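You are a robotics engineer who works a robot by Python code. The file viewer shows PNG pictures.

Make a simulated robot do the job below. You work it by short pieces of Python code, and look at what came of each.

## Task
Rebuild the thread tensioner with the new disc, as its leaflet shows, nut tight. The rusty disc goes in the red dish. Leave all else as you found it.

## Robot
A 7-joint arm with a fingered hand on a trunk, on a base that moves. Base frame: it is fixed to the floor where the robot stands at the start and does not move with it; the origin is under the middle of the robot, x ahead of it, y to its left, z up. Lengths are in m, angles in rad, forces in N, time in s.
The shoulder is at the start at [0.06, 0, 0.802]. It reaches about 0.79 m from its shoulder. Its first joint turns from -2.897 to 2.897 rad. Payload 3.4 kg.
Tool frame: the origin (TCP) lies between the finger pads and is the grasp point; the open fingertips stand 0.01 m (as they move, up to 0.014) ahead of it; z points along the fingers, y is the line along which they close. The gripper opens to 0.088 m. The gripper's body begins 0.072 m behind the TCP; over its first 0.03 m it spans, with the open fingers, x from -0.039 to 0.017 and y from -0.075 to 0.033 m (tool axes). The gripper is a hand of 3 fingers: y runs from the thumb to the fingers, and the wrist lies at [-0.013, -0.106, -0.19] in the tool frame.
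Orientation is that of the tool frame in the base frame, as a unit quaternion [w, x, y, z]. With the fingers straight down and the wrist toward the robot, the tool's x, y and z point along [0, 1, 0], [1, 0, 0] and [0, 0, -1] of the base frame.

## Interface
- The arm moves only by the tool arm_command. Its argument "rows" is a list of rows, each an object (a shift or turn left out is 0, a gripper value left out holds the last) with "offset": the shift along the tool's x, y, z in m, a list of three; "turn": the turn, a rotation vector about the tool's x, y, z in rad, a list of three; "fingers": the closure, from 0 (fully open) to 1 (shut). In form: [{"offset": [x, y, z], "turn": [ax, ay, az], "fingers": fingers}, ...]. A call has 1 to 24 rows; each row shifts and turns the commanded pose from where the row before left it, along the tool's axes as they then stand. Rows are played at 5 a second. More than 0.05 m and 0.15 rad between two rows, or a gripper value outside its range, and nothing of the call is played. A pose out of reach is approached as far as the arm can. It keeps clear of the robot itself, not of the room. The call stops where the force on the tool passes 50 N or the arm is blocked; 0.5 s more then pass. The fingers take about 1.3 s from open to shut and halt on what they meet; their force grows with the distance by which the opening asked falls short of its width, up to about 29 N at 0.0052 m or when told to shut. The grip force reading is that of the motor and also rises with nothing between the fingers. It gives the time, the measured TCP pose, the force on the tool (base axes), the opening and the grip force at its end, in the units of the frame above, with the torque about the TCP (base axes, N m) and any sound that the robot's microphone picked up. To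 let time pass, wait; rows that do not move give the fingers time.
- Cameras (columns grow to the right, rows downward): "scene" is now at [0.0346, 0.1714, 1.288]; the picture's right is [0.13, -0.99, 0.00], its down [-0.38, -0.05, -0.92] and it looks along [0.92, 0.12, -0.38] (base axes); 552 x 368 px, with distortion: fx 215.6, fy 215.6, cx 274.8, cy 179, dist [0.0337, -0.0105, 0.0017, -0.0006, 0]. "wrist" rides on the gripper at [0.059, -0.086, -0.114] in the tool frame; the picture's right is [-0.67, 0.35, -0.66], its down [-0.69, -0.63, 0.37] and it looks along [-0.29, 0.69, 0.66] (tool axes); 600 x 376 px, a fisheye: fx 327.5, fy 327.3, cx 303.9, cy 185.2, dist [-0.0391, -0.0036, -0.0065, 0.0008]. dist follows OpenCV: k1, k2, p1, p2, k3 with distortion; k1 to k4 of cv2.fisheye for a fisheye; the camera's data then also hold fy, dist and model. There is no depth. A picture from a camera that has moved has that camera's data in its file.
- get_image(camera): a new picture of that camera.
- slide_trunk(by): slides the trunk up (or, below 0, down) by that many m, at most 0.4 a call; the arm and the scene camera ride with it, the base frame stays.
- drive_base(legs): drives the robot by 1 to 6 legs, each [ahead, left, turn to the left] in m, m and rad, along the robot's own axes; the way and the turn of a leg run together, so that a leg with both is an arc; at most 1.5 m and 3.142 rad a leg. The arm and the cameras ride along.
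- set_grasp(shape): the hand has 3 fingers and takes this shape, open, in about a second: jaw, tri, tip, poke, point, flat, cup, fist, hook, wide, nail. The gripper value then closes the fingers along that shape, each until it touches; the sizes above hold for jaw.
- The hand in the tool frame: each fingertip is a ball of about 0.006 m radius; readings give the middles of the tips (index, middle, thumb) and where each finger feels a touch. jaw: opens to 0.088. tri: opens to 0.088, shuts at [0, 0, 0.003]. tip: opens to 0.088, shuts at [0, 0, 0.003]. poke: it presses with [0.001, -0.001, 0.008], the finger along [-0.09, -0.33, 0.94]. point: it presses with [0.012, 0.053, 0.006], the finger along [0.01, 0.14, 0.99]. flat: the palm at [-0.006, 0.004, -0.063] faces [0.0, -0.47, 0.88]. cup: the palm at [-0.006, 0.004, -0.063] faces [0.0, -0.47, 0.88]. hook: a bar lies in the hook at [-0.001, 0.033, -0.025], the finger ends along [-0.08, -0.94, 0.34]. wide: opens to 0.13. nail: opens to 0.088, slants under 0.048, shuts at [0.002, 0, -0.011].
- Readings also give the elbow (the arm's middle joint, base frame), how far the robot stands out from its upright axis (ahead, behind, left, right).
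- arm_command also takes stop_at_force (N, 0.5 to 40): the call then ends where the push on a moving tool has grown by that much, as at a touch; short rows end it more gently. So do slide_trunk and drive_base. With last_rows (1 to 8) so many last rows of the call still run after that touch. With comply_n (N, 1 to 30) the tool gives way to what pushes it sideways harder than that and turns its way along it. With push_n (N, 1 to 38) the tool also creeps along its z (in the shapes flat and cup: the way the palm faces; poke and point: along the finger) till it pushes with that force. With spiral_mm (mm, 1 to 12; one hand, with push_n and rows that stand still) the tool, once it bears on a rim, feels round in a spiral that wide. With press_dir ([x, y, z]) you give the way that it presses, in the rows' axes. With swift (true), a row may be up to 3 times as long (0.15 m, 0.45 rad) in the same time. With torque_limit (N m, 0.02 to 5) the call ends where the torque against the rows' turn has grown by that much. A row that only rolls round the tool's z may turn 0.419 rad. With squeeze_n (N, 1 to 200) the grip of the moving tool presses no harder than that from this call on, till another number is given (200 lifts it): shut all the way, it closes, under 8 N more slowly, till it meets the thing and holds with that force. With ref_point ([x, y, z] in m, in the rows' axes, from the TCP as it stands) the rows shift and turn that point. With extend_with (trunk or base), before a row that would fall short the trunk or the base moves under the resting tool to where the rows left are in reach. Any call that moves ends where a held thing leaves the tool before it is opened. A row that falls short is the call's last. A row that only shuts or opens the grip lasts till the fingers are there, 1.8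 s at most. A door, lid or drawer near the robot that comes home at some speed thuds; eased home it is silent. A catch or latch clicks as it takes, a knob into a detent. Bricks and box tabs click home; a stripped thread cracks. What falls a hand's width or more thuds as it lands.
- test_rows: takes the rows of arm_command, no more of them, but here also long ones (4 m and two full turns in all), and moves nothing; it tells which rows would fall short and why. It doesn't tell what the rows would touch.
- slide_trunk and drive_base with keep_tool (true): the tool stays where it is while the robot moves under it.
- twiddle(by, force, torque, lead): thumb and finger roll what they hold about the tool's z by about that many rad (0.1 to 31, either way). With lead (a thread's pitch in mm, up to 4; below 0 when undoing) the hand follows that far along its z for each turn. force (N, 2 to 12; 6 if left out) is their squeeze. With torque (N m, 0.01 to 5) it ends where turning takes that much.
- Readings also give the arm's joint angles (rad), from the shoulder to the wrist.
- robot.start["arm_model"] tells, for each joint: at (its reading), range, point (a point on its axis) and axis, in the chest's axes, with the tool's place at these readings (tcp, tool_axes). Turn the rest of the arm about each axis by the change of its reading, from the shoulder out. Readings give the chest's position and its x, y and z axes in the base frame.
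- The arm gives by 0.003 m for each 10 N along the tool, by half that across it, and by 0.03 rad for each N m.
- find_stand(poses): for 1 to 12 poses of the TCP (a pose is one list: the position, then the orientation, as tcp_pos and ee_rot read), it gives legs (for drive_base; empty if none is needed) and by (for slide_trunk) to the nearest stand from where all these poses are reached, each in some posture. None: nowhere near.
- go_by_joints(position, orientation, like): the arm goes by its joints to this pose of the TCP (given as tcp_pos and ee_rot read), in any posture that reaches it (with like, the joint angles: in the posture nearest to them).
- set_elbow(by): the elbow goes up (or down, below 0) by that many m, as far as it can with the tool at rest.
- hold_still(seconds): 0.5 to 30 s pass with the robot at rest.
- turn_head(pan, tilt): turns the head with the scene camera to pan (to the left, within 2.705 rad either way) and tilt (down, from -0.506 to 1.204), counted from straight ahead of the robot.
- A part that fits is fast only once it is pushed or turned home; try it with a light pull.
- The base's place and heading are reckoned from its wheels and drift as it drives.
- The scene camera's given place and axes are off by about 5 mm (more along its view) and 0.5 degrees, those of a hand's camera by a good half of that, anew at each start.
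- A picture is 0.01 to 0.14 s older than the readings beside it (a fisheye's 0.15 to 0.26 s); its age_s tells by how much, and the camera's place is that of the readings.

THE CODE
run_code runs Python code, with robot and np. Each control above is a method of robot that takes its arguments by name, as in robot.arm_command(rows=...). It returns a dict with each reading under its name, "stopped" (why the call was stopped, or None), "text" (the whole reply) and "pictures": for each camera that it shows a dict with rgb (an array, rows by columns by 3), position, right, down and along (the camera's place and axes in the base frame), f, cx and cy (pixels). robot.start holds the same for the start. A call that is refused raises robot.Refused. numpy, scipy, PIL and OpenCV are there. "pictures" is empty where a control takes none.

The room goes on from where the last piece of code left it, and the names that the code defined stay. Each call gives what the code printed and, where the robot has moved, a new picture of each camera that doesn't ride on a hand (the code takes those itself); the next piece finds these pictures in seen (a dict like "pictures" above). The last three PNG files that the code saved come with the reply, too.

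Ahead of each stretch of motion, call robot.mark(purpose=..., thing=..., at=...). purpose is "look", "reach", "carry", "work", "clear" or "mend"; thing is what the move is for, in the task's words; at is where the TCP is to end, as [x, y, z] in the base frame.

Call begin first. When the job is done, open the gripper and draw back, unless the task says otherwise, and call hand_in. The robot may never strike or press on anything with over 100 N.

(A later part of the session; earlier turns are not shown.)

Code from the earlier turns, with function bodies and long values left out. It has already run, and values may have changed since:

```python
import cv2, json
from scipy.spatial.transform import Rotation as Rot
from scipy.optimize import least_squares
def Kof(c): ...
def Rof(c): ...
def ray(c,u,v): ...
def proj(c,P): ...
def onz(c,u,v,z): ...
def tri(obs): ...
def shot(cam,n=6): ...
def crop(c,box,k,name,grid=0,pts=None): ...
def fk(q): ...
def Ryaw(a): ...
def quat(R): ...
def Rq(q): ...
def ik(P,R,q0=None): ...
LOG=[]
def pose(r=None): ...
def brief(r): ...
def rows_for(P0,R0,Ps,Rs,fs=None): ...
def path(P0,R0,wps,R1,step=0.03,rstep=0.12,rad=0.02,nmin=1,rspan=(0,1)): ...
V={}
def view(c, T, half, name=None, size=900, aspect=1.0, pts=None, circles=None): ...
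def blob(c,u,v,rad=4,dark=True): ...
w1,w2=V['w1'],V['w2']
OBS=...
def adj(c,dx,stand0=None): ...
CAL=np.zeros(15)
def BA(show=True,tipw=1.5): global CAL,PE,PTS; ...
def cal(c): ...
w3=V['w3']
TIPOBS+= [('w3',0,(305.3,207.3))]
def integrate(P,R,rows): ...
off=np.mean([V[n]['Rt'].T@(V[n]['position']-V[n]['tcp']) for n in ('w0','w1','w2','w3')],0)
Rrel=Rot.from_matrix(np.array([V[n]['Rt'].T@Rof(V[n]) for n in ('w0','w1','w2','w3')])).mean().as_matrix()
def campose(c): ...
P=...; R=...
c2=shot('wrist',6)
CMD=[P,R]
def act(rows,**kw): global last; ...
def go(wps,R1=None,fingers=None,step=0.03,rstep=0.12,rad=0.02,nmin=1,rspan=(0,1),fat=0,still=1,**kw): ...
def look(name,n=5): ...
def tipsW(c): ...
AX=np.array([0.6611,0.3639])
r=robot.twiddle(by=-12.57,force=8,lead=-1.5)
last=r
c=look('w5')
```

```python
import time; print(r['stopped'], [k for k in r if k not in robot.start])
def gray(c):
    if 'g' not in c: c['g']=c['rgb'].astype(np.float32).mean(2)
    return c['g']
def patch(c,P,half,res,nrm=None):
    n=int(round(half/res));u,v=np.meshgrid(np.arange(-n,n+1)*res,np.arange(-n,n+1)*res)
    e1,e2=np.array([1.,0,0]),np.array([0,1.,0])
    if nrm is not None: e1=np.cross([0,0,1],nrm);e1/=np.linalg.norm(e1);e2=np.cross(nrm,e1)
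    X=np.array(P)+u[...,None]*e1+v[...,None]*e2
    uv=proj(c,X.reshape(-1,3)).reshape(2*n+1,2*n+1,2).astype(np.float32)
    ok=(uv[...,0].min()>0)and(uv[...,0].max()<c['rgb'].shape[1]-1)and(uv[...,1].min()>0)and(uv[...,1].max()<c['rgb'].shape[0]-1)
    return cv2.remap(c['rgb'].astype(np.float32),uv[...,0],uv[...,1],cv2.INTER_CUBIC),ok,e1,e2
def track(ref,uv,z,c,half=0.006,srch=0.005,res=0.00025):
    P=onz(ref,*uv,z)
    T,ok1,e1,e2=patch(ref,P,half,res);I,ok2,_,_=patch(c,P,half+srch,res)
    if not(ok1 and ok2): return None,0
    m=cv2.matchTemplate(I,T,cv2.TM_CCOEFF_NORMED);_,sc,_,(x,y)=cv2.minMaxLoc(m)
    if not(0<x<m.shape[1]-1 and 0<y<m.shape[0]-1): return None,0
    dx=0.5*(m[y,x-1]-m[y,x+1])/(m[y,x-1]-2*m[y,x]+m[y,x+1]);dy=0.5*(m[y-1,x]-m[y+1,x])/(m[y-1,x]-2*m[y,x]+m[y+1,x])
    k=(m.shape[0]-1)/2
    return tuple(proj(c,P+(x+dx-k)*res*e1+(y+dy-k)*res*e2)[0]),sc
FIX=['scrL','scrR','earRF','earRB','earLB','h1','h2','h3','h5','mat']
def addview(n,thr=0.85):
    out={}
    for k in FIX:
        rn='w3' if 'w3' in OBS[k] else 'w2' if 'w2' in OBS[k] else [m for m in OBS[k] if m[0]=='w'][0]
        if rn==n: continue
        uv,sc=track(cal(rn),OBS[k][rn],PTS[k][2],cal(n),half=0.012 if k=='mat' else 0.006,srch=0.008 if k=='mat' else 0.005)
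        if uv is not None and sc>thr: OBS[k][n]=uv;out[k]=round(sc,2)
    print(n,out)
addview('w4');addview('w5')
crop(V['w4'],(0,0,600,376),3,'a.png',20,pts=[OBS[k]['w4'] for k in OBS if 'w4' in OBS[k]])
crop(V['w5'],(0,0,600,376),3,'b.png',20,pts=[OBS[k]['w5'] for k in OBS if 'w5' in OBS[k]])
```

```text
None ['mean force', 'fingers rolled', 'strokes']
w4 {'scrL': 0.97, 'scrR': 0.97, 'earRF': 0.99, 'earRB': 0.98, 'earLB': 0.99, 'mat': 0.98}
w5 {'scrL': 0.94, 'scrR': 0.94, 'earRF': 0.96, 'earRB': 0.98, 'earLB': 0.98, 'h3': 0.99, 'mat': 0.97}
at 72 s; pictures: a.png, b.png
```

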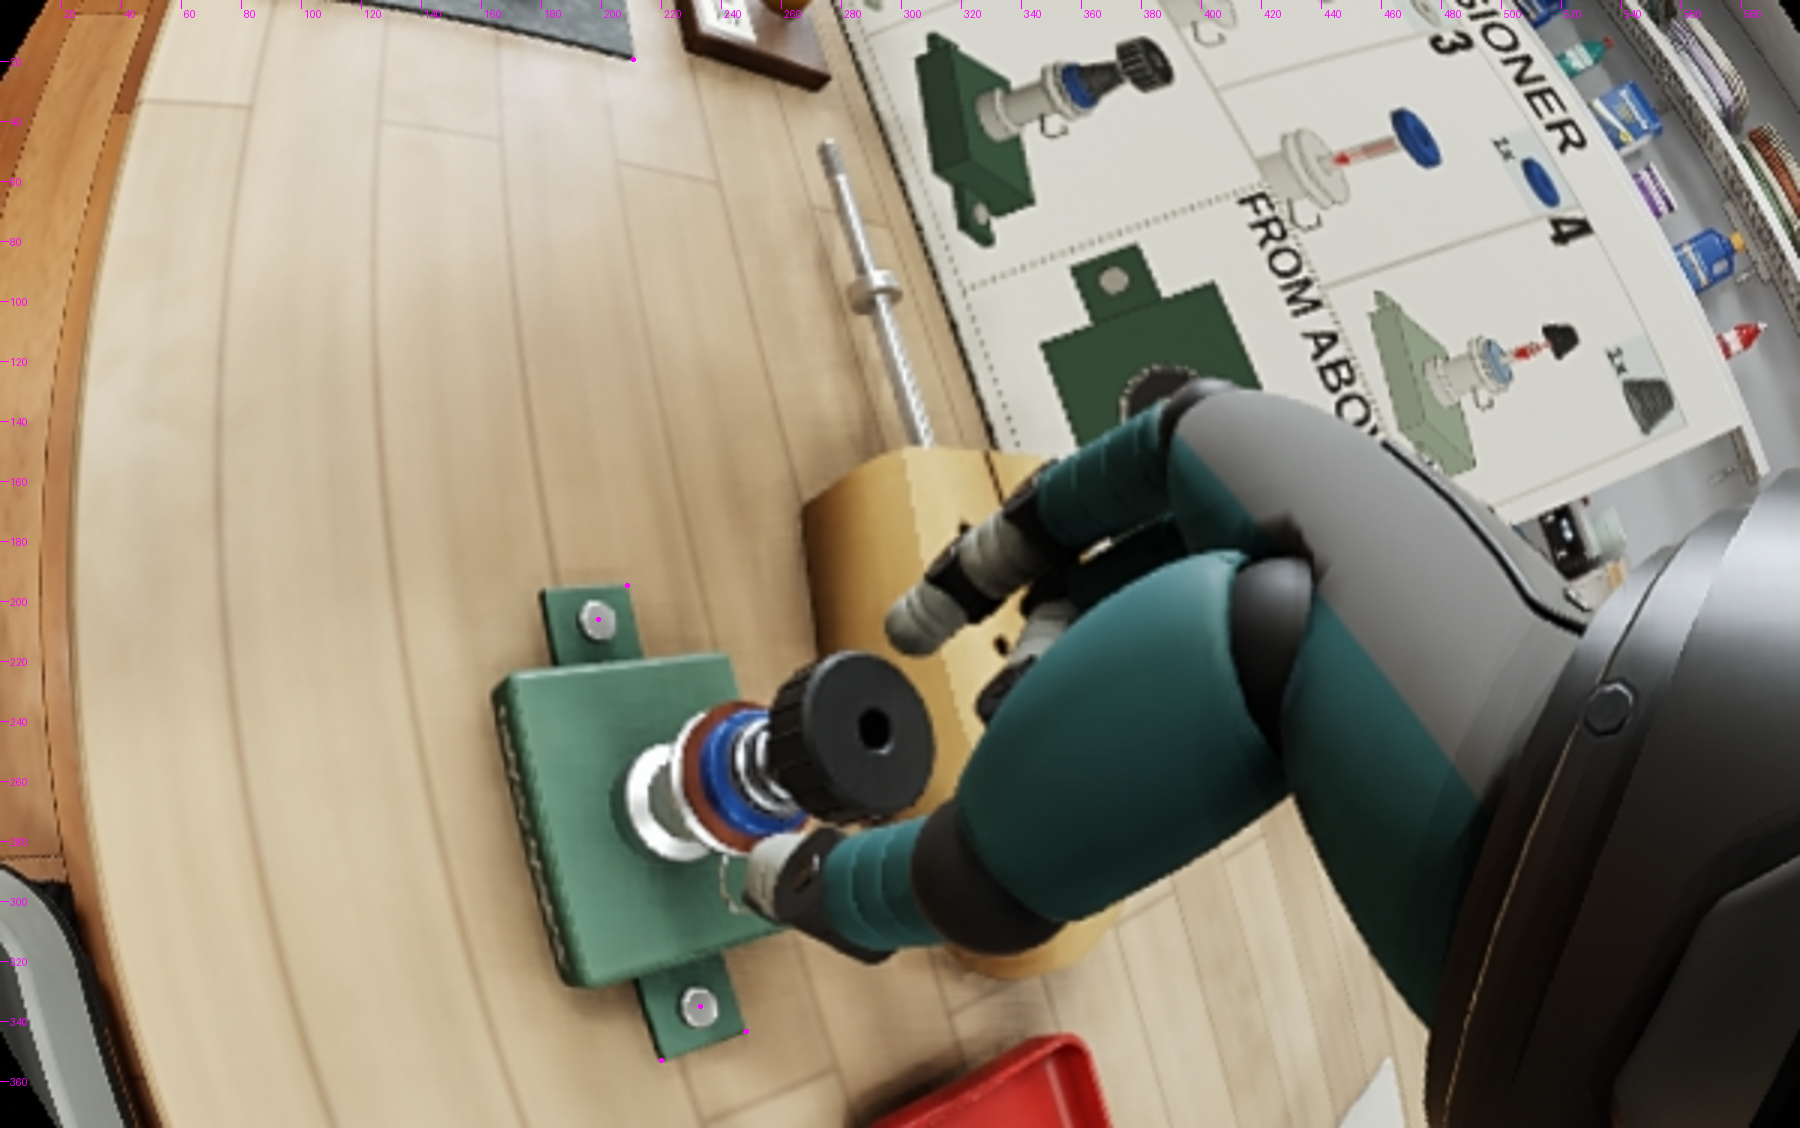

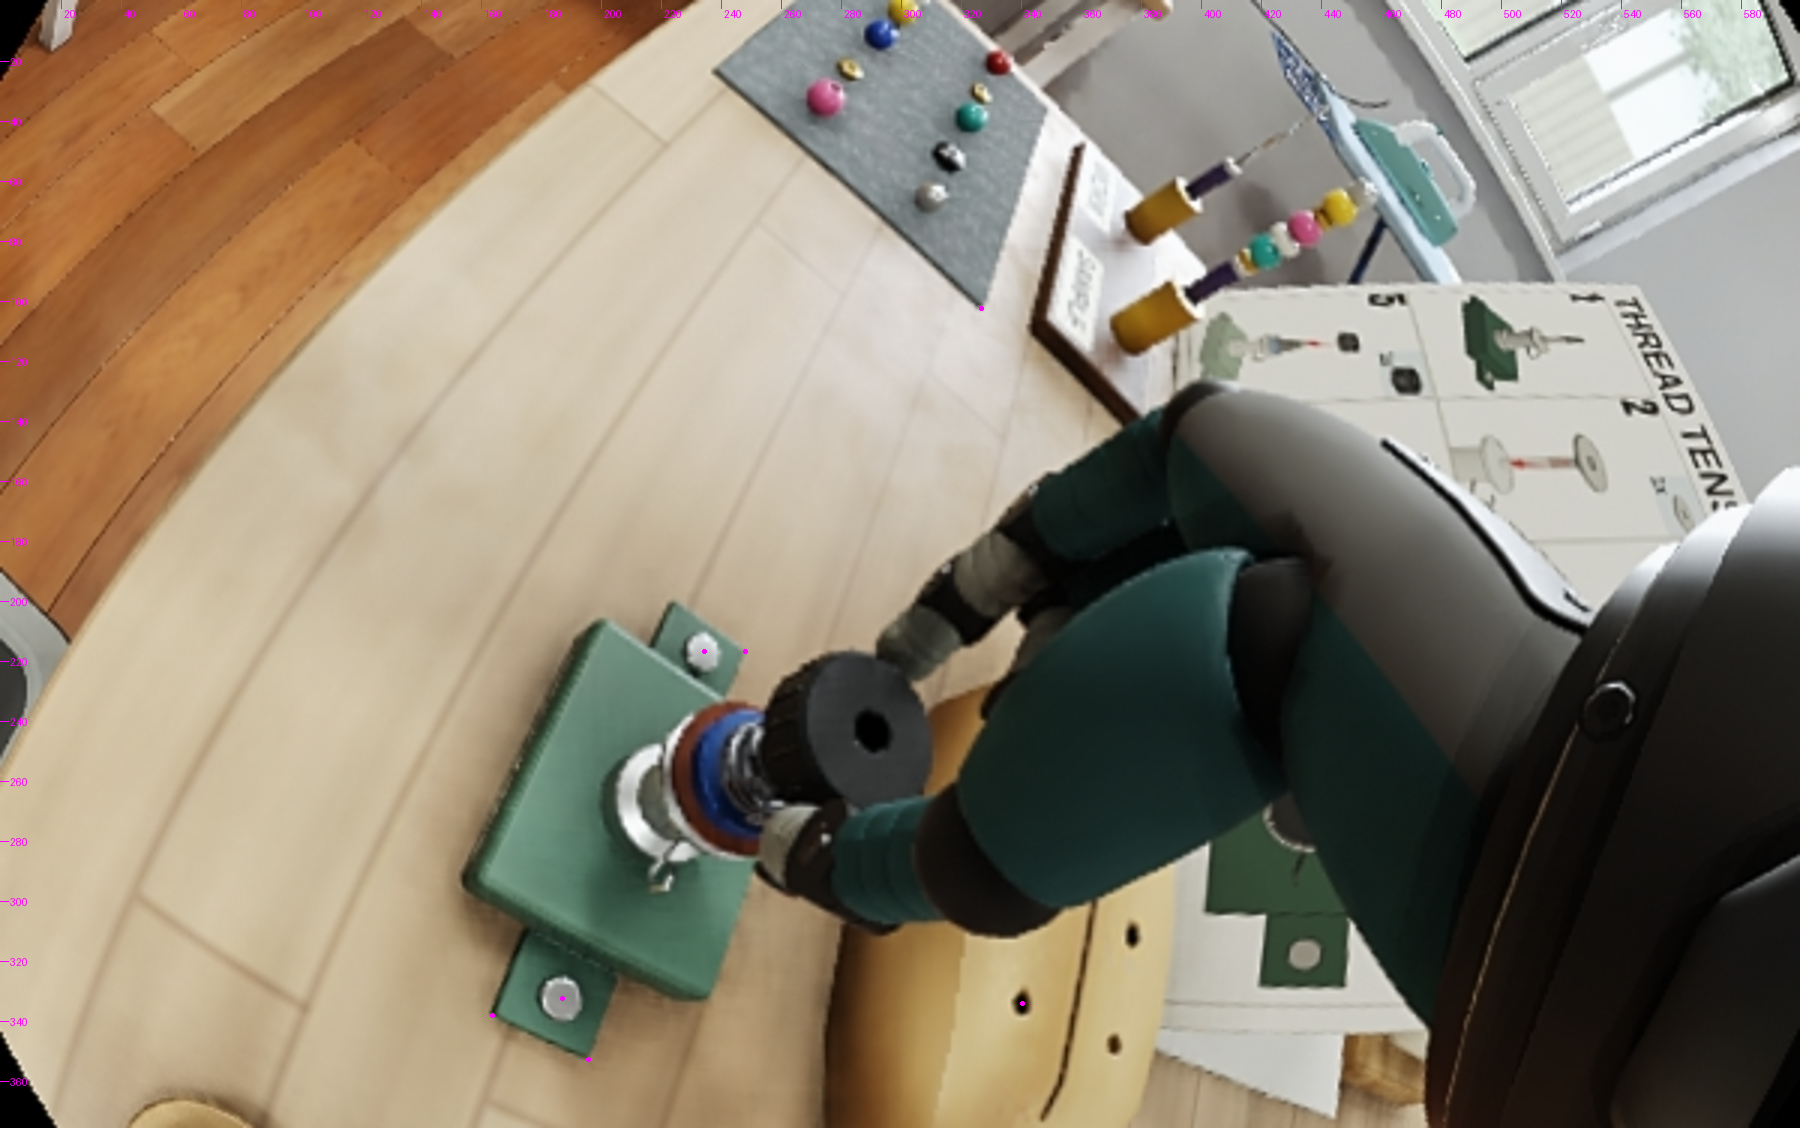

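```python
off=np.array([0.059,-0.086,-0.1145])
for n in ('w0','w1','w2','w3'): V[n]['read']=(V[n]['tcp'],V[n]['Rt'])
for n in V:
    if n[0]=='w': V[n]['tcp'],V[n]['Rt']=campose(V[n])
OBS['nut']['w4']=blob(V['w4'],291,242.5,8)
OBS['nut1']={'w5':blob(V['w5'],290.5,243.5,8)}
OBS['lfscr']['w4']=blob(V['w4'],371,93,7,False)
OBS.pop('nut1')
TRUE={}
def wcam(c,P,R,m):
    c2={k:v for k,v in c.items()};Rc=R@Rrel@Rot.from_rotvec(m[3:6]).as_matrix()
    c2['position']=P+R@(off+m[:3]);c2['right'],c2['down'],c2['along']=Rc.T;c2['tcp']=P;c2['Rt']=R;return c2
def BA(show=True,tipw=1.5,sp=.0008,sr=.003):
    global CAL,PTS,PE
    names=[k for k in OBS if len(OBS[k])>1];vs=sorted({n for k in names for n in OBS[k]})
    X0=np.array([PTS[k] if k in PTS else tri([(cal(n),*uv) for n,uv in OBS[k].items()])[0] for k in names])
    def cams(x):
        out={}
        for j,n in enumerate(vs):
            e=x[15+6*j:21+6*j];c=V[n]
            if n[0]=='w':
                cc=wcam(c,c['tcp']+e[:3],Rot.from_rotvec(e[3:]).as_matrix()@c['Rt'],x[:6])
                out[n]=adj(cc,np.zeros(6),x[12:15]) if n=='w0' else cc
            else: out[n]=adj(c,x[6:12]+e*0.5,x[12:15] if n=='s0' else None)
        return out
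    nv=15+6*len(vs)
    def f(x):
        C=cams(x);X=x[nv:].reshape(-1,3);res=[]
        for n in vs:
            ii=[i for i,k in enumerate(names) if n in OBS[k]]
            res.append(((proj(C[n],X[ii])-np.array([OBS[names[i]][n] for i in ii]))/0.3).ravel())
            if n[0]=='w':
                res.append((C[n]['tcp']-V[n]['read'][0])/sp);res.append(Rot.from_matrix(C[n]['Rt']@V[n]['read'][1].T).as_rotvec()/sr)
        for n,i,uv in TIPOBS: res.append(((proj(C[n],C[n]['tcp']+C[n]['Rt']@V[n]['tips'][i])[0]-uv)/tipw))
        res.append(x[:15]/np.array([.0025]*3+[.004]*3+[.004,.004,.007]+[.007]*3+[.004,.004,.005]))
        res.append((x[15:nv].reshape(-1,6)/np.array([sp]*3+[sr]*3)).ravel())
        return np.concatenate(res)
    s=least_squares(f,np.r_[CAL,np.zeros(nv-15),X0.ravel()],loss='soft_l1',f_scale=2,x_scale=0.001)
    cov=np.linalg.inv(s.jac.T@s.jac);sd=np.sqrt(np.diag(cov))
    CAL=s.x[:15];PTS.update(dict(zip(names,s.x[nv:].reshape(-1,3))));C=cams(s.x);TRUE.update(C)
    if show:
        print('cost',s.cost,len(s.fun));print('wrist',CAL[:6],sd[:6]);print('scene',CAL[6:12],'base',CAL[12:])
        for i,k in enumerate(names): print(k,PTS[k],sd[nv+3*i:nv+3*i+3],{n:round(float(np.linalg.norm(proj(C[n],PTS[k])[0]-uv)),1) for n,uv in OBS[k].items()} if show>1 else '')
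        for n in vs:
            if n[0]=='w': print(n,'true',C[n]['tcp'],C[n]['Rt'][:2,2],'cam-true',V[n]['tcp']-C[n]['tcp'],'read-true',V[n]['read'][0]-C[n]['tcp'])
def cal(n):
    if n in TRUE: return TRUE[n]
    c=V[n]
    if n[0]=='w':
        R=Rot.from_matrix(np.array([c['Rt'],c['read'][1]])).mean().as_matrix()
        return wcam(c,(c['tcp']+c['read'][0])/2,R,CAL[:6])
    return adj(c,CAL[6:12])
CAL[:6]=0
BA(2)
N=PTS['nut'];print(onz(cal('w5'),*blob(V['w5'],290.5,243.5,8),N[2]+0.001))
```

```text
cost 50.03081080945686 251
wrist [ 0.0011 -0.0026 -0.0022  0.0007  0.0043 -0.0017] [0.0007 0.0008 0.001  0.0028 0.0025 0.0028]
scene [ 0.0011  0.0009  0.0072 -0.0046  0.0025  0.0016] base [-0.001  -0.0023  0.0066]
scrL [0.6489 0.4096 0.8566] [0.0007 0.0007 0.0015] {'w1': 0.1, 'w2': 0.1, 's0': 1.5, 'w0': 0.4, 's1': 0.2, 'w3': 0.1, 'w4': 0.1, 'w5': 0.2}
scrR [0.6769 0.3195 0.8566] [0.0008 0.0006 0.0016] {'w1': 0.2, 'w2': 0.2, 's0': 0.5, 'w0': 0.2, 's1': 0.2, 'w3': 0.2, 'w4': 0.1, 'w5': 0.1}
nut [0.6628 0.3643 0.941 ] [0.0008 0.0006 0.0013] {'w1': 0.1, 'w2': 0.2, 's0': 0.3, 'w0': 0.2, 's1': 0.2, 'w3': 0.2, 'w4': 0.2}
earRF [0.6687 0.3065 0.8521] [0.0008 0.0006 0.0017] {'w1': 0.2, 'w2': 0.2, 's0': 0.3, 'w0': 0.5, 's1': 0.3, 'w3': 0.1, 'w4': 0.1, 'w5': 0.2}
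earRB [0.6912 0.3135 0.8532] [0.0009 0.0006 0.0018] {'w1': 0.6, 'w2': 0.2, 'w3': 0.2, 'w4': 0.1, 'w5': 0.1}
earLB [0.6574 0.4222 0.8533] [0.0007 0.0008 0.0015] {'w1': 0.1, 'w2': 0.1, 'w3': 0.1, 'w4': 0.1, 'w5': 0.1}
h1 [0.7356 0.4412 0.8969] [0.0013 0.001  0.0017] {'w1': 0.1, 'w2': 0.1, 's1': 0.1, 'w3': 0.0}
h2 [0.745  0.4106 0.8967] [0.0014 0.0009 0.0018] {'w1': 0.1, 'w2': 0.1, 's1': 0.2, 'w3': 0.0}
h3 [0.7551 0.3802 0.8962] [0.0011 0.0008 0.0014] {'w1': 0.1, 'w2': 0.1, 's1': 0.2, 'w0': 0.1, 'w5': 0.1}
h5 [0.782  0.4226 0.8963] [0.0023 0.0011 0.0025] {'w1': 0.2, 'w2': 0.1}
lfscr [0.8163 0.5696 0.9114] [0.002  0.0018 0.0018] {'w1': 0.3, 'w2': 0.3, 's1': 0.1, 's0': 0.5, 'w3': 0.1, 'w4': 0.1}
mat [0.6323 0.6264 0.853 ] [0.0011 0.0018 0.0017] {'w1': 0.3, 'w2': 0.1, 's1': 0.3, 's0': 0.2, 'w3': 0.1, 'w4': 0.1, 'w5': 0.0}
disc [0.6454 0.2287 0.872 ] [0.0011 0.0009 0.0018] {'s0': 0.3, 'w0': 0.1, 's1': 0.2, 'w1': 0.1}
w0 true [0.4205 0.1378 1.0702] [-0.0002  0.0001] cam-true [-0.0007 -0.0006 -0.0002] read-true [ 0.0008  0.0004 -0.    ]
w1 true [0.6096 0.3428 1.0701] [ 0.0021 -0.0002] cam-true [-0.0002 -0.0006  0.001 ] read-true [-0.0008 -0.0006 -0.0008]
w2 true [0.6541 0.363  1.0215] [0.0055 0.0011] cam-true [-0.0002  0.0018  0.0003] read-true [-0.0001  0.0011 -0.0011]
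w3 true [0.6602 0.3626 0.9626] [-0.0005 -0.0013] cam-true [0.001  0.0009 0.001 ] read-true [-0.0004 -0.0005  0.0004]
w4 true [0.6619 0.3634 0.9421] [-0.0025  0.0015] cam-true [ 0.0001 -0.0001  0.0003] read-true [ 0.0002 -0.0006 -0.0019]
w5 true [0.6633 0.3651 0.9416] [0.0099 0.0002] cam-true [ 0.0003  0.0004 -0.0003] read-true [ 0.     -0.0009  0.0006]
[0.6626 0.3645 0.942 ]
at 72 s; pictures: none, as the robot has not moved
```

```python
AX=np.array([0.6628,0.3645])
robot.mark(purpose='work',thing='nut',at=[*AX,0.944])
r=robot.twiddle(by=-25,force=8,lead=-1.0);last=r;print(r['stopped']);print(r['text'])
CMD[:]=pose(r)
c=look('w6');addview('w6');BA(0);c=cal('w6');print(c['tcp'],c['Rt'][:,2])
view(c,[*AX,0.928],0.035,'a.png',size=1000,aspect=1.3,circles=[([*AX,0.941],0.0128),([*AX,0.930],0.0135)],pts=tipsW(c))
```

```text
None
clock: 134.6
tcp_pos: [0.6637, 0.3644, 0.9432]
ee_rot: [0.004, -0.057, 0.998, 0.0]
force: [0.4, -0.1, 0.4]
mean force: [0.09, -0.17, -0.51]
moment: [0.02, 0.04, -0.01]
gripper_width: 0.0299
grip_force: 0.1
shape: tip
fingertips: [[0.0, 0.0217, 0.0042], [-0.0074, -0.003, -0.04], [0.0011, -0.0233, 0.0031]]
joint angles: [-0.038, 0.323, 0.079, 1.049, 0.588, 1.555, -1.227]
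elbow: [0.4129, 0.1417, 1.038]
trunk travel left (down, up): [-0.275, 0.315]
robot x, y, heading: [0.2497, 0.0837, 0.296]
stands out: [0.521, 0.255, 0.279, 0.255]
chest position: [0.2468, 0.0875, 0.8017]
chest axes: [[0.9564, 0.2922, 0.0002], [-0.2922, 0.9564, -0.0006], [-0.0004, 0.0005, 1.0]]
head pan, tilt: [0.129, 0.393]
fingers rolled: -8.378
strokes: 6
w6 cam tcp [0.6625 0.3663 0.9437] [ 0.0077 -0.0021 -1.    ] yaw 96.7 cmd [0.6637 0.3644 0.9432]
w6 {'scrL': 0.93, 'scrR': 0.94, 'earRF': 0.95, 'earRB': 0.97, 'earLB': 0.98, 'h3': 0.99, 'h5': 0.98, 'mat': 0.96}
[0.6624 0.3652 0.9435] [ 0.0076 -0.     -1.    ]
at 135 s; pictures: scene, a.png
```

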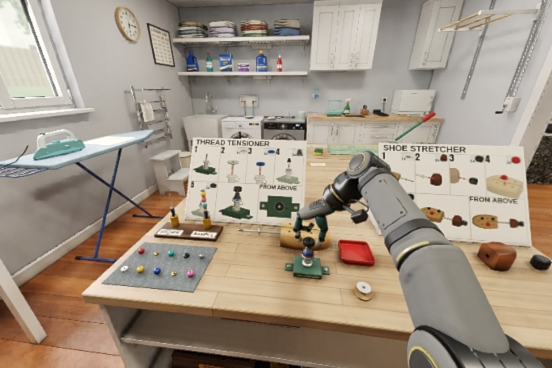

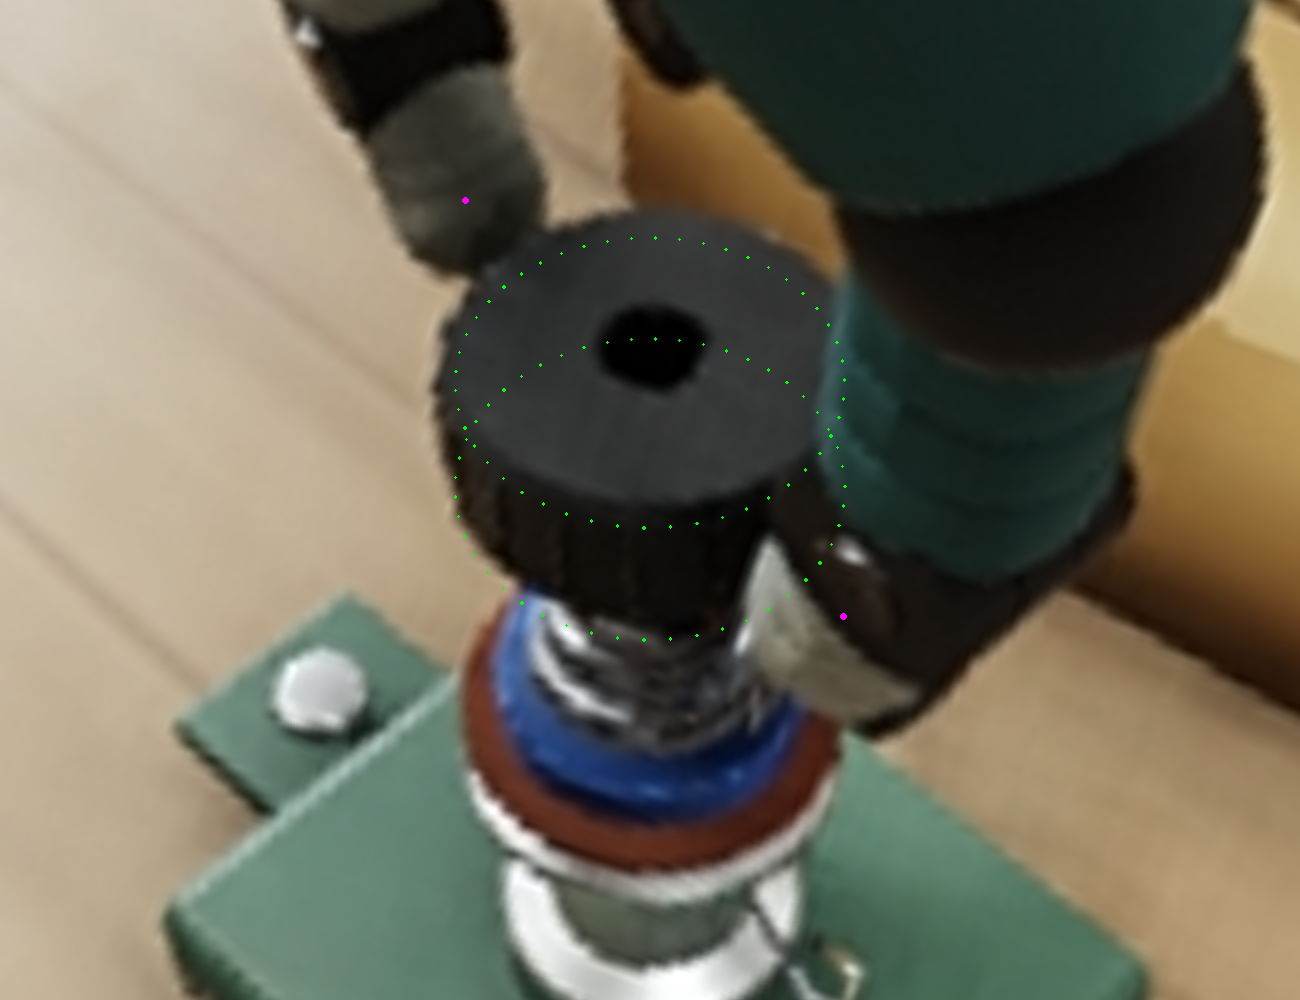

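```python
robot.mark(purpose='work',thing='nut',at=[*AX,0.945])
r=robot.twiddle(by=-25,force=8,lead=-1.0);last=r;print(r['stopped']);print(r['text'])
CMD[:]=pose(r)
c=look('w7');addview('w7');BA(0);c=cal('w7');print(c['tcp'],c['Rt'][:,2])
view(c,[*AX,0.928],0.035,'a.png',size=1000,aspect=1.3,circles=[([*AX,0.945],0.0128),([*AX,0.934],0.0135)],pts=tipsW(c))
```

```text
None
clock: 206.2
tcp_pos: [0.6626, 0.366, 0.9446]
ee_rot: [0.007, -0.141, 0.99, 0.006]
force: [-0.9, 1.1, -0.5]
mean force: [-0.28, 0.23, -0.27]
moment: [0.03, -0.02, -0.01]
gripper_width: 0.0263
grip_force: 0.0
shape: tip
fingertips: [[0.0003, 0.0192, 0.0045], [-0.007, -0.0014, -0.0487], [0.0005, -0.0206, 0.0018]]
joint angles: [-0.024, 0.414, 0.099, 0.916, 0.611, 1.679, -1.337]
elbow: [0.4314, 0.1489, 1.0289]
trunk travel left (down, up): [-0.275, 0.315]
robot x, y, heading: [0.2497, 0.0837, 0.296]
stands out: [0.531, 0.255, 0.279, 0.255]
chest position: [0.2469, 0.0875, 0.8017]
chest axes: [[0.9564, 0.2922, 0.0002], [-0.2922, 0.9564, -0.0006], [-0.0003, 0.0005, 1.0]]
head pan, tilt: [0.129, 0.393]
fingers rolled: -9.599
strokes: 7
w7 cam tcp [0.662  0.3676 0.9474] [ 0.013   0.0128 -0.9998] yaw 106.2 cmd [0.6626 0.366  0.9446]
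w7 {'scrL': 0.94, 'scrR': 0.93, 'earRF': 0.94, 'earRB': 0.97, 'h3': 0.98, 'h5': 0.98, 'mat': 0.96}
[0.6625 0.366  0.9459] [ 0.0128  0.0129 -0.9998]
at 206 s; pictures: scene, a.png
```

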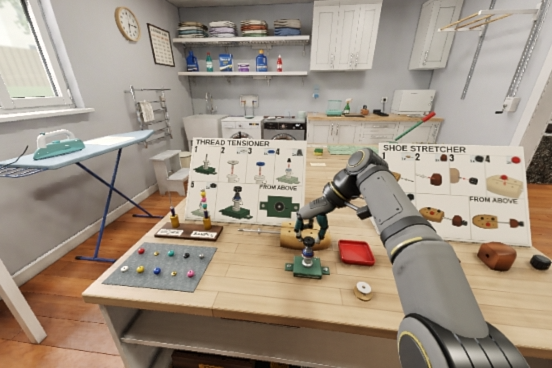

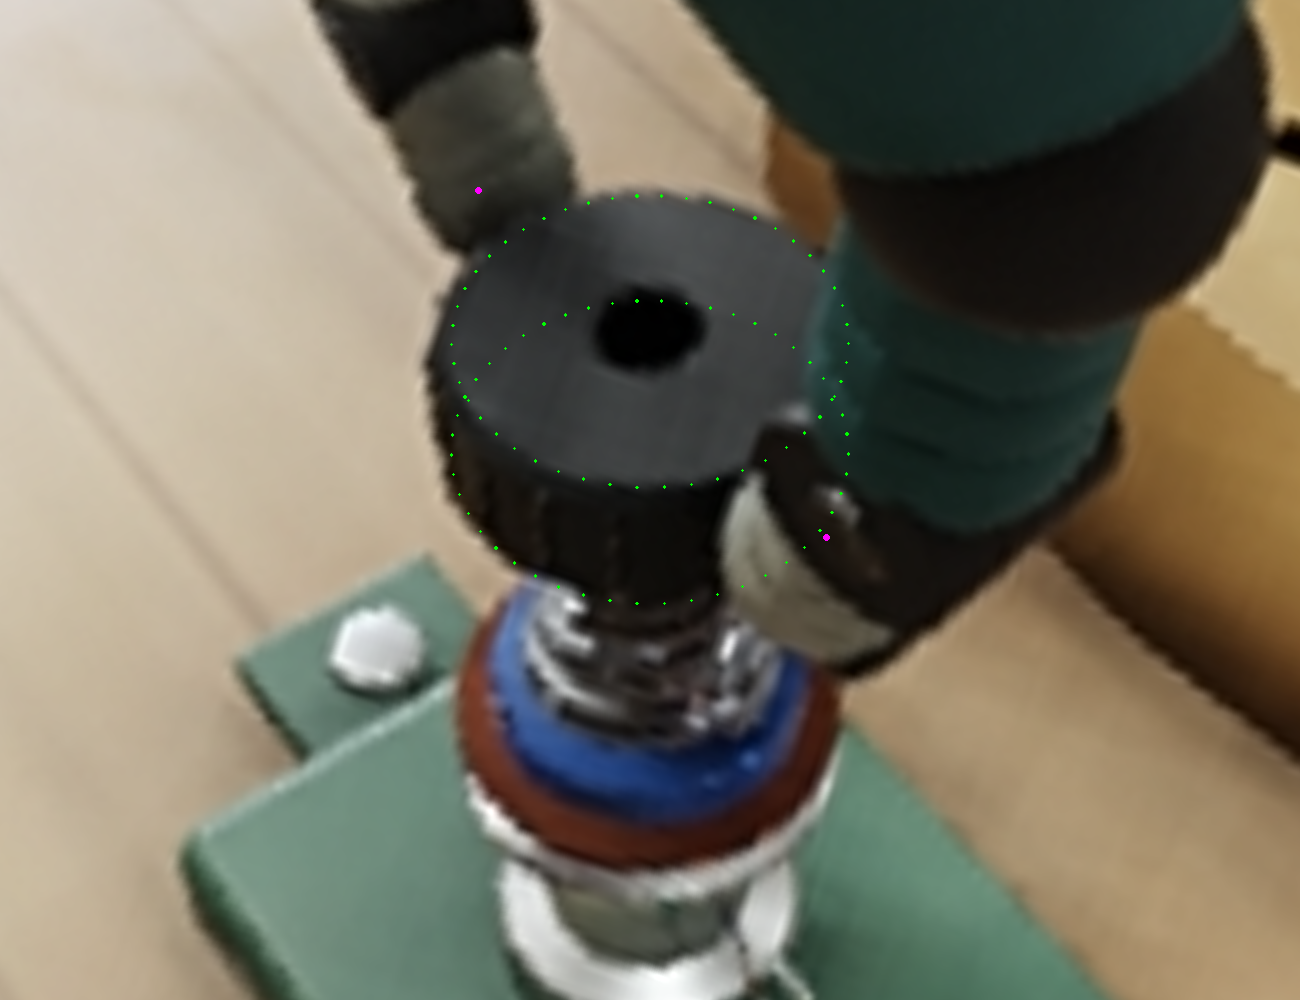

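```python
CMD[:]=[c['tcp'].copy(),c['Rt'].copy()]
robot.mark(purpose='work',thing='nut',at=[*AX,0.946])
act([{'fingers':0.58}])
go([*AX,0.9442],Ryaw(20),rstep=0.14,still=1)
c=look('w8');addview('w8');BA(0);c=cal('w8');print(c['tcp'],c['Rt'][:,2])
view(c,[*AX,0.928],0.035,'a.png',size=1000,aspect=1.3,circles=[([*AX,0.9454],0.0128),([*AX,0.9344],0.0135)],pts=tipsW(c))
```

```text
t 207.2 tcp [0.6626 0.3661 0.9445] yaw 106.2 z [ 0.0122  0.0139 -0.9998] F [-0.1, 0.4, -0.2] M [0.01, 0.01, 0.0] w 0.0361 gf 0.0 stopped None
   tips [[0.0, 0.024, 0.0043], [-0.0072, -0.0031, -0.0397], [-0.0004, -0.0251, 0.0019]] {'mean force': [0.06, 0.03, -0.2], "joints allow a turn about the tool's z of": [2.793, -0.349]}
t 210.9 tcp [0.6632 0.3648 0.9433] yaw 20.0 z [ 0.0023  0.0033 -1.    ] F [0.7, 0.6, 1.6] M [0.01, -0.02, 0.03] w 0.0365 gf 0.0 stopped None
   tips [[0.0, 0.024, 0.0043], [-0.0072, -0.0031, -0.0397], [-0.0004, -0.0251, 0.0019]] {"joints allow a turn about the tool's z of": [1.396, -1.745]}
w8 cam tcp [0.6624 0.3667 0.9447] [ 0.0044  0.004  -1.    ] yaw 20.0 cmd [0.6628 0.3645 0.9442]
w8 {'scrL': 0.95, 'scrR': 0.92, 'earRF': 0.96, 'earLB': 0.97, 'h2': 0.94, 'h5': 0.99}
[0.6633 0.3652 0.9447] [ 0.004   0.0032 -1.    ]
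at 211 s; pictures: scene, a.png
```

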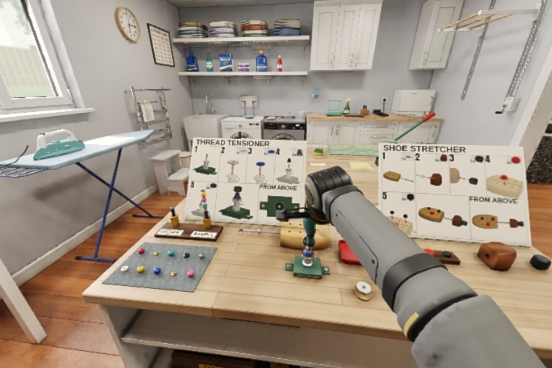

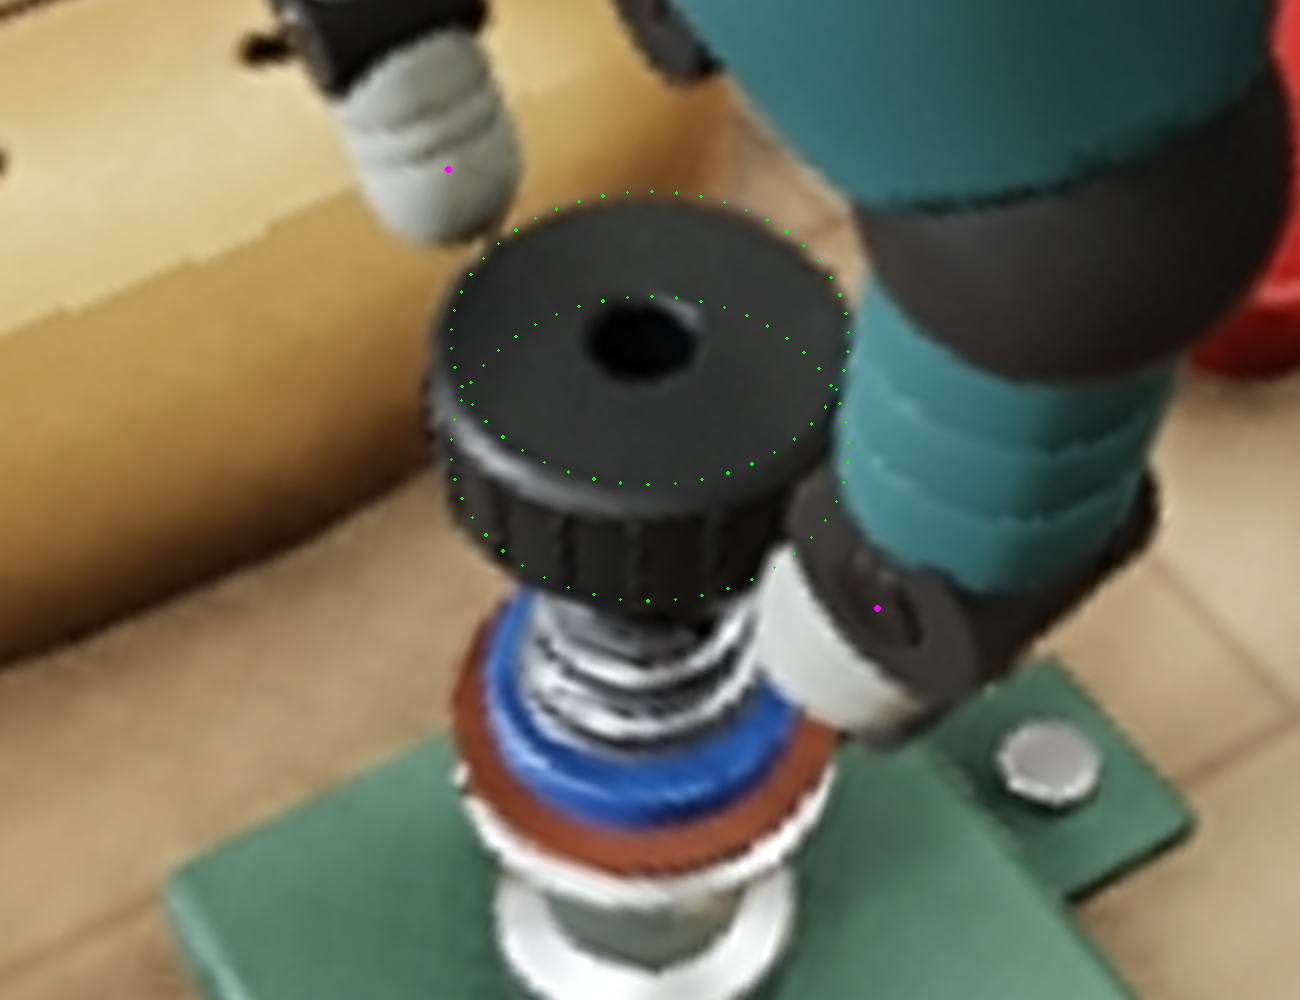

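```python
robot.mark(purpose='work',thing='nut',at=[*AX,0.946])
r=robot.twiddle(by=-25,force=8,lead=-1.0);last=r;print(r['stopped']);print(r['text'])
CMD[:]=pose(r)
c=look('w9');addview('w9');BA(0);c=cal('w9');print(c['tcp'],c['Rt'][:,2])
view(c,[*AX,0.928],0.035,'a.png',size=1000,aspect=1.3,circles=[([*AX,0.9465],0.0128),([*AX,0.9355],0.0135)],pts=tipsW(c))
```

```text
it has come off its thread and is still held
clock: 227.9
tcp_pos: [0.6633, 0.3636, 0.9487]
ee_rot: [0.002, -0.085, 0.996, 0.002]
force: [-0.1, -0.2, -0.1]
moment: [-0.03, -0.03, -0.04]
gripper_width: 0.0209
grip_force: 8.2
shape: tip
fingertips: [[-0.0004, 0.0168, 0.0045], [-0.0068, -0.0018, -0.0488], [0.0004, -0.0183, 0.0016]]
touch: [[0.0008, 0.0129, 0.0044], -, [-0.0013, -0.0144, 0.002]]
joint angles: [-0.023, 0.365, 0.099, 0.97, 0.592, 1.62, -1.246]
elbow: [0.4225, 0.144, 1.0309]
trunk travel left (down, up): [-0.275, 0.315]
robot x, y, heading: [0.2497, 0.0837, 0.296]
stands out: [0.525, 0.255, 0.279, 0.255]
chest position: [0.2468, 0.0875, 0.8017]
chest axes: [[0.9564, 0.2922, 0.0002], [-0.2922, 0.9564, -0.0006], [-0.0004, 0.0006, 1.0]]
head pan, tilt: [0.129, 0.393]
fingers rolled: -3.491
strokes: 2
stopped: it has come off its thread and is still held
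w9 cam tcp [0.662  0.365  0.9505] [ 0.004   0.0036 -1.    ] yaw 99.8 cmd [0.6633 0.3636 0.9487]
w9 {'scrL': 0.92, 'scrR': 0.93, 'earRF': 0.94, 'earRB': 0.96, 'earLB': 0.97, 'h3': 0.99, 'h5': 0.98, 'mat': 0.96}
[0.6624 0.3646 0.9501] [ 0.0042  0.004  -1.    ]
at 228 s; pictures: scene, a.png
```

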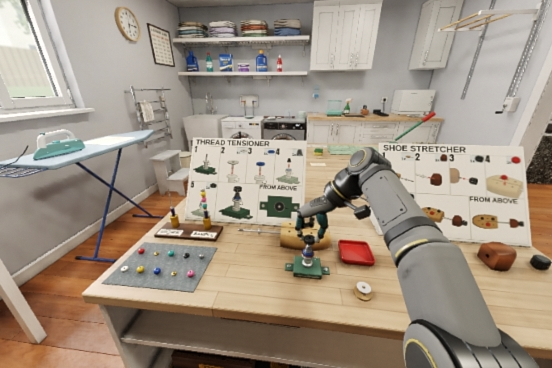

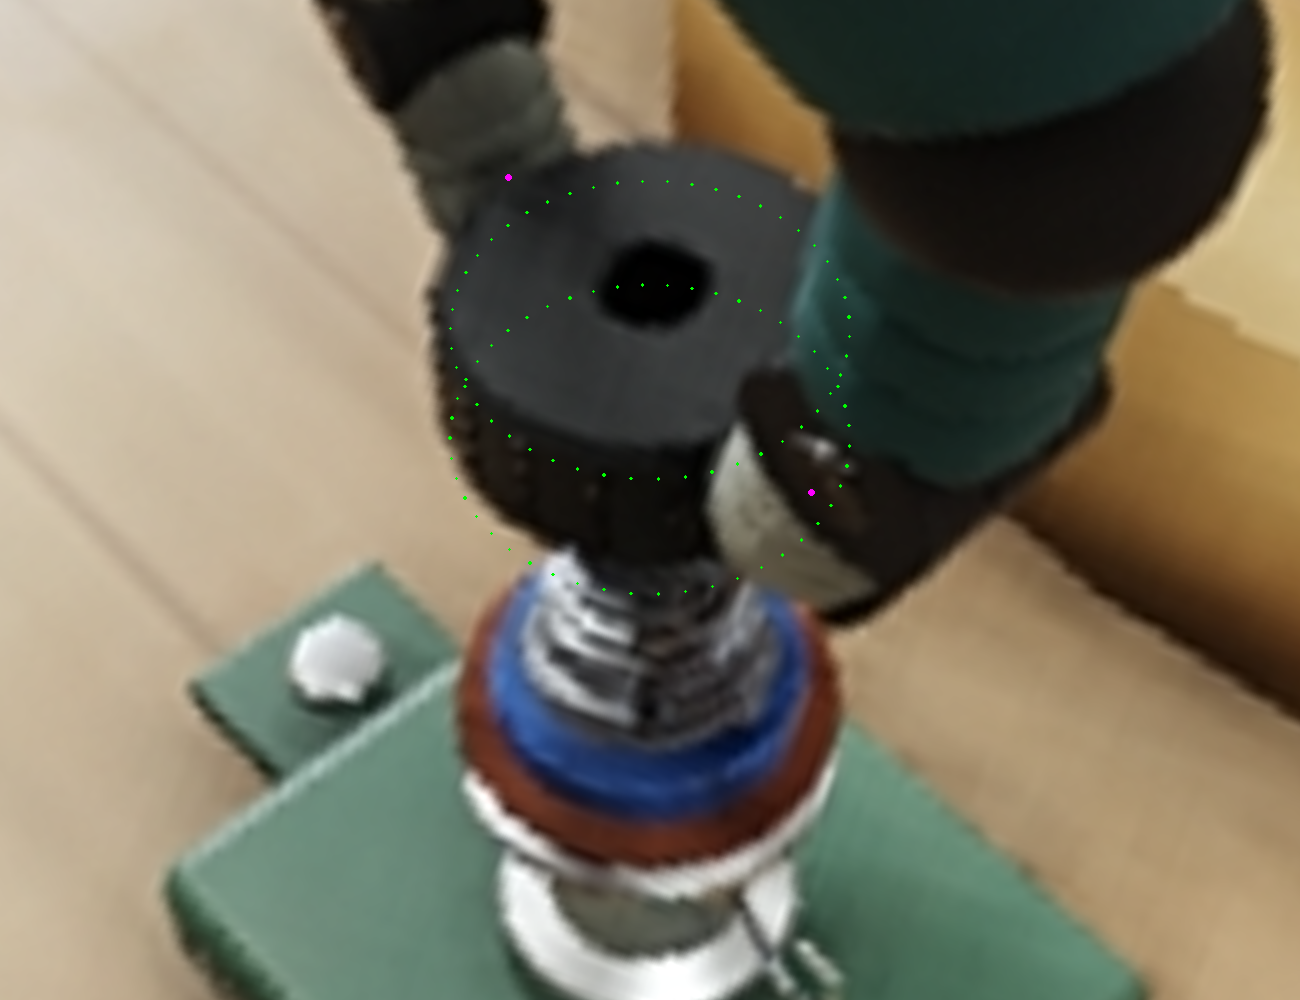

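```python
CMD[:]=[c['tcp'].copy(),c['Rt'].copy()]
PN=np.array([0.5586,0.5159]);PS=np.array([0.5975,0.4912]);PR=np.array([0.6364,0.4665])
robot.mark(purpose='carry',thing='nut',at=[*PN,0.866])
go([[CMD[0][0],CMD[0][1],0.975],[0.645,0.395,0.975]],Ryaw(58),step=0.014,rad=0.012,rspan=(0.2,1))
c=look('w10');addview('w10');BA(0);c=cal('w10');print(c['tcp'],c['Rt'][:,2])
view(c,[*AX,0.92],0.035,'a.png',size=1000,aspect=1.3,pts=[[*AX,z] for z in (0.90,0.91,0.92,0.93,0.94)])
crop(c,(0,0,600,376),3,'b.png',20)
s=shot('scene');crop(s,(260,195,340,285),12,'c.png',10)
```

```text
t 230.5 tcp [0.6454 0.395  0.9754] yaw 57.7 z [ 0.005   0.0027 -1.    ] F [-0.2, 1.1, -0.1] M [0.01, 0.03, 0.03] w 0.0173 gf 29.6 stopped None
   tips [[0.0, 0.0147, 0.0027], [-0.0068, -0.0018, -0.0488], [0.0, -0.018, 0.0028]] {'touch': [[0.0011, 0.0119, 0.0032], None, [-0.0008, -0.0152, 0.003]], "joints allow a turn about the tool's z of": [1.745, -0.873]}
w10 cam tcp [0.6451 0.3958 0.9762] [ 0.0066  0.0021 -1.    ] yaw 57.9 cmd [0.645 0.395 0.975]
w10 {'scrL': 0.95, 'earLB': 0.98, 'mat': 0.98}
[0.6451 0.3961 0.9758] [ 0.0057  0.0018 -1.    ]
at 231 s; pictures: scene, a.png, b.png, c.png
```

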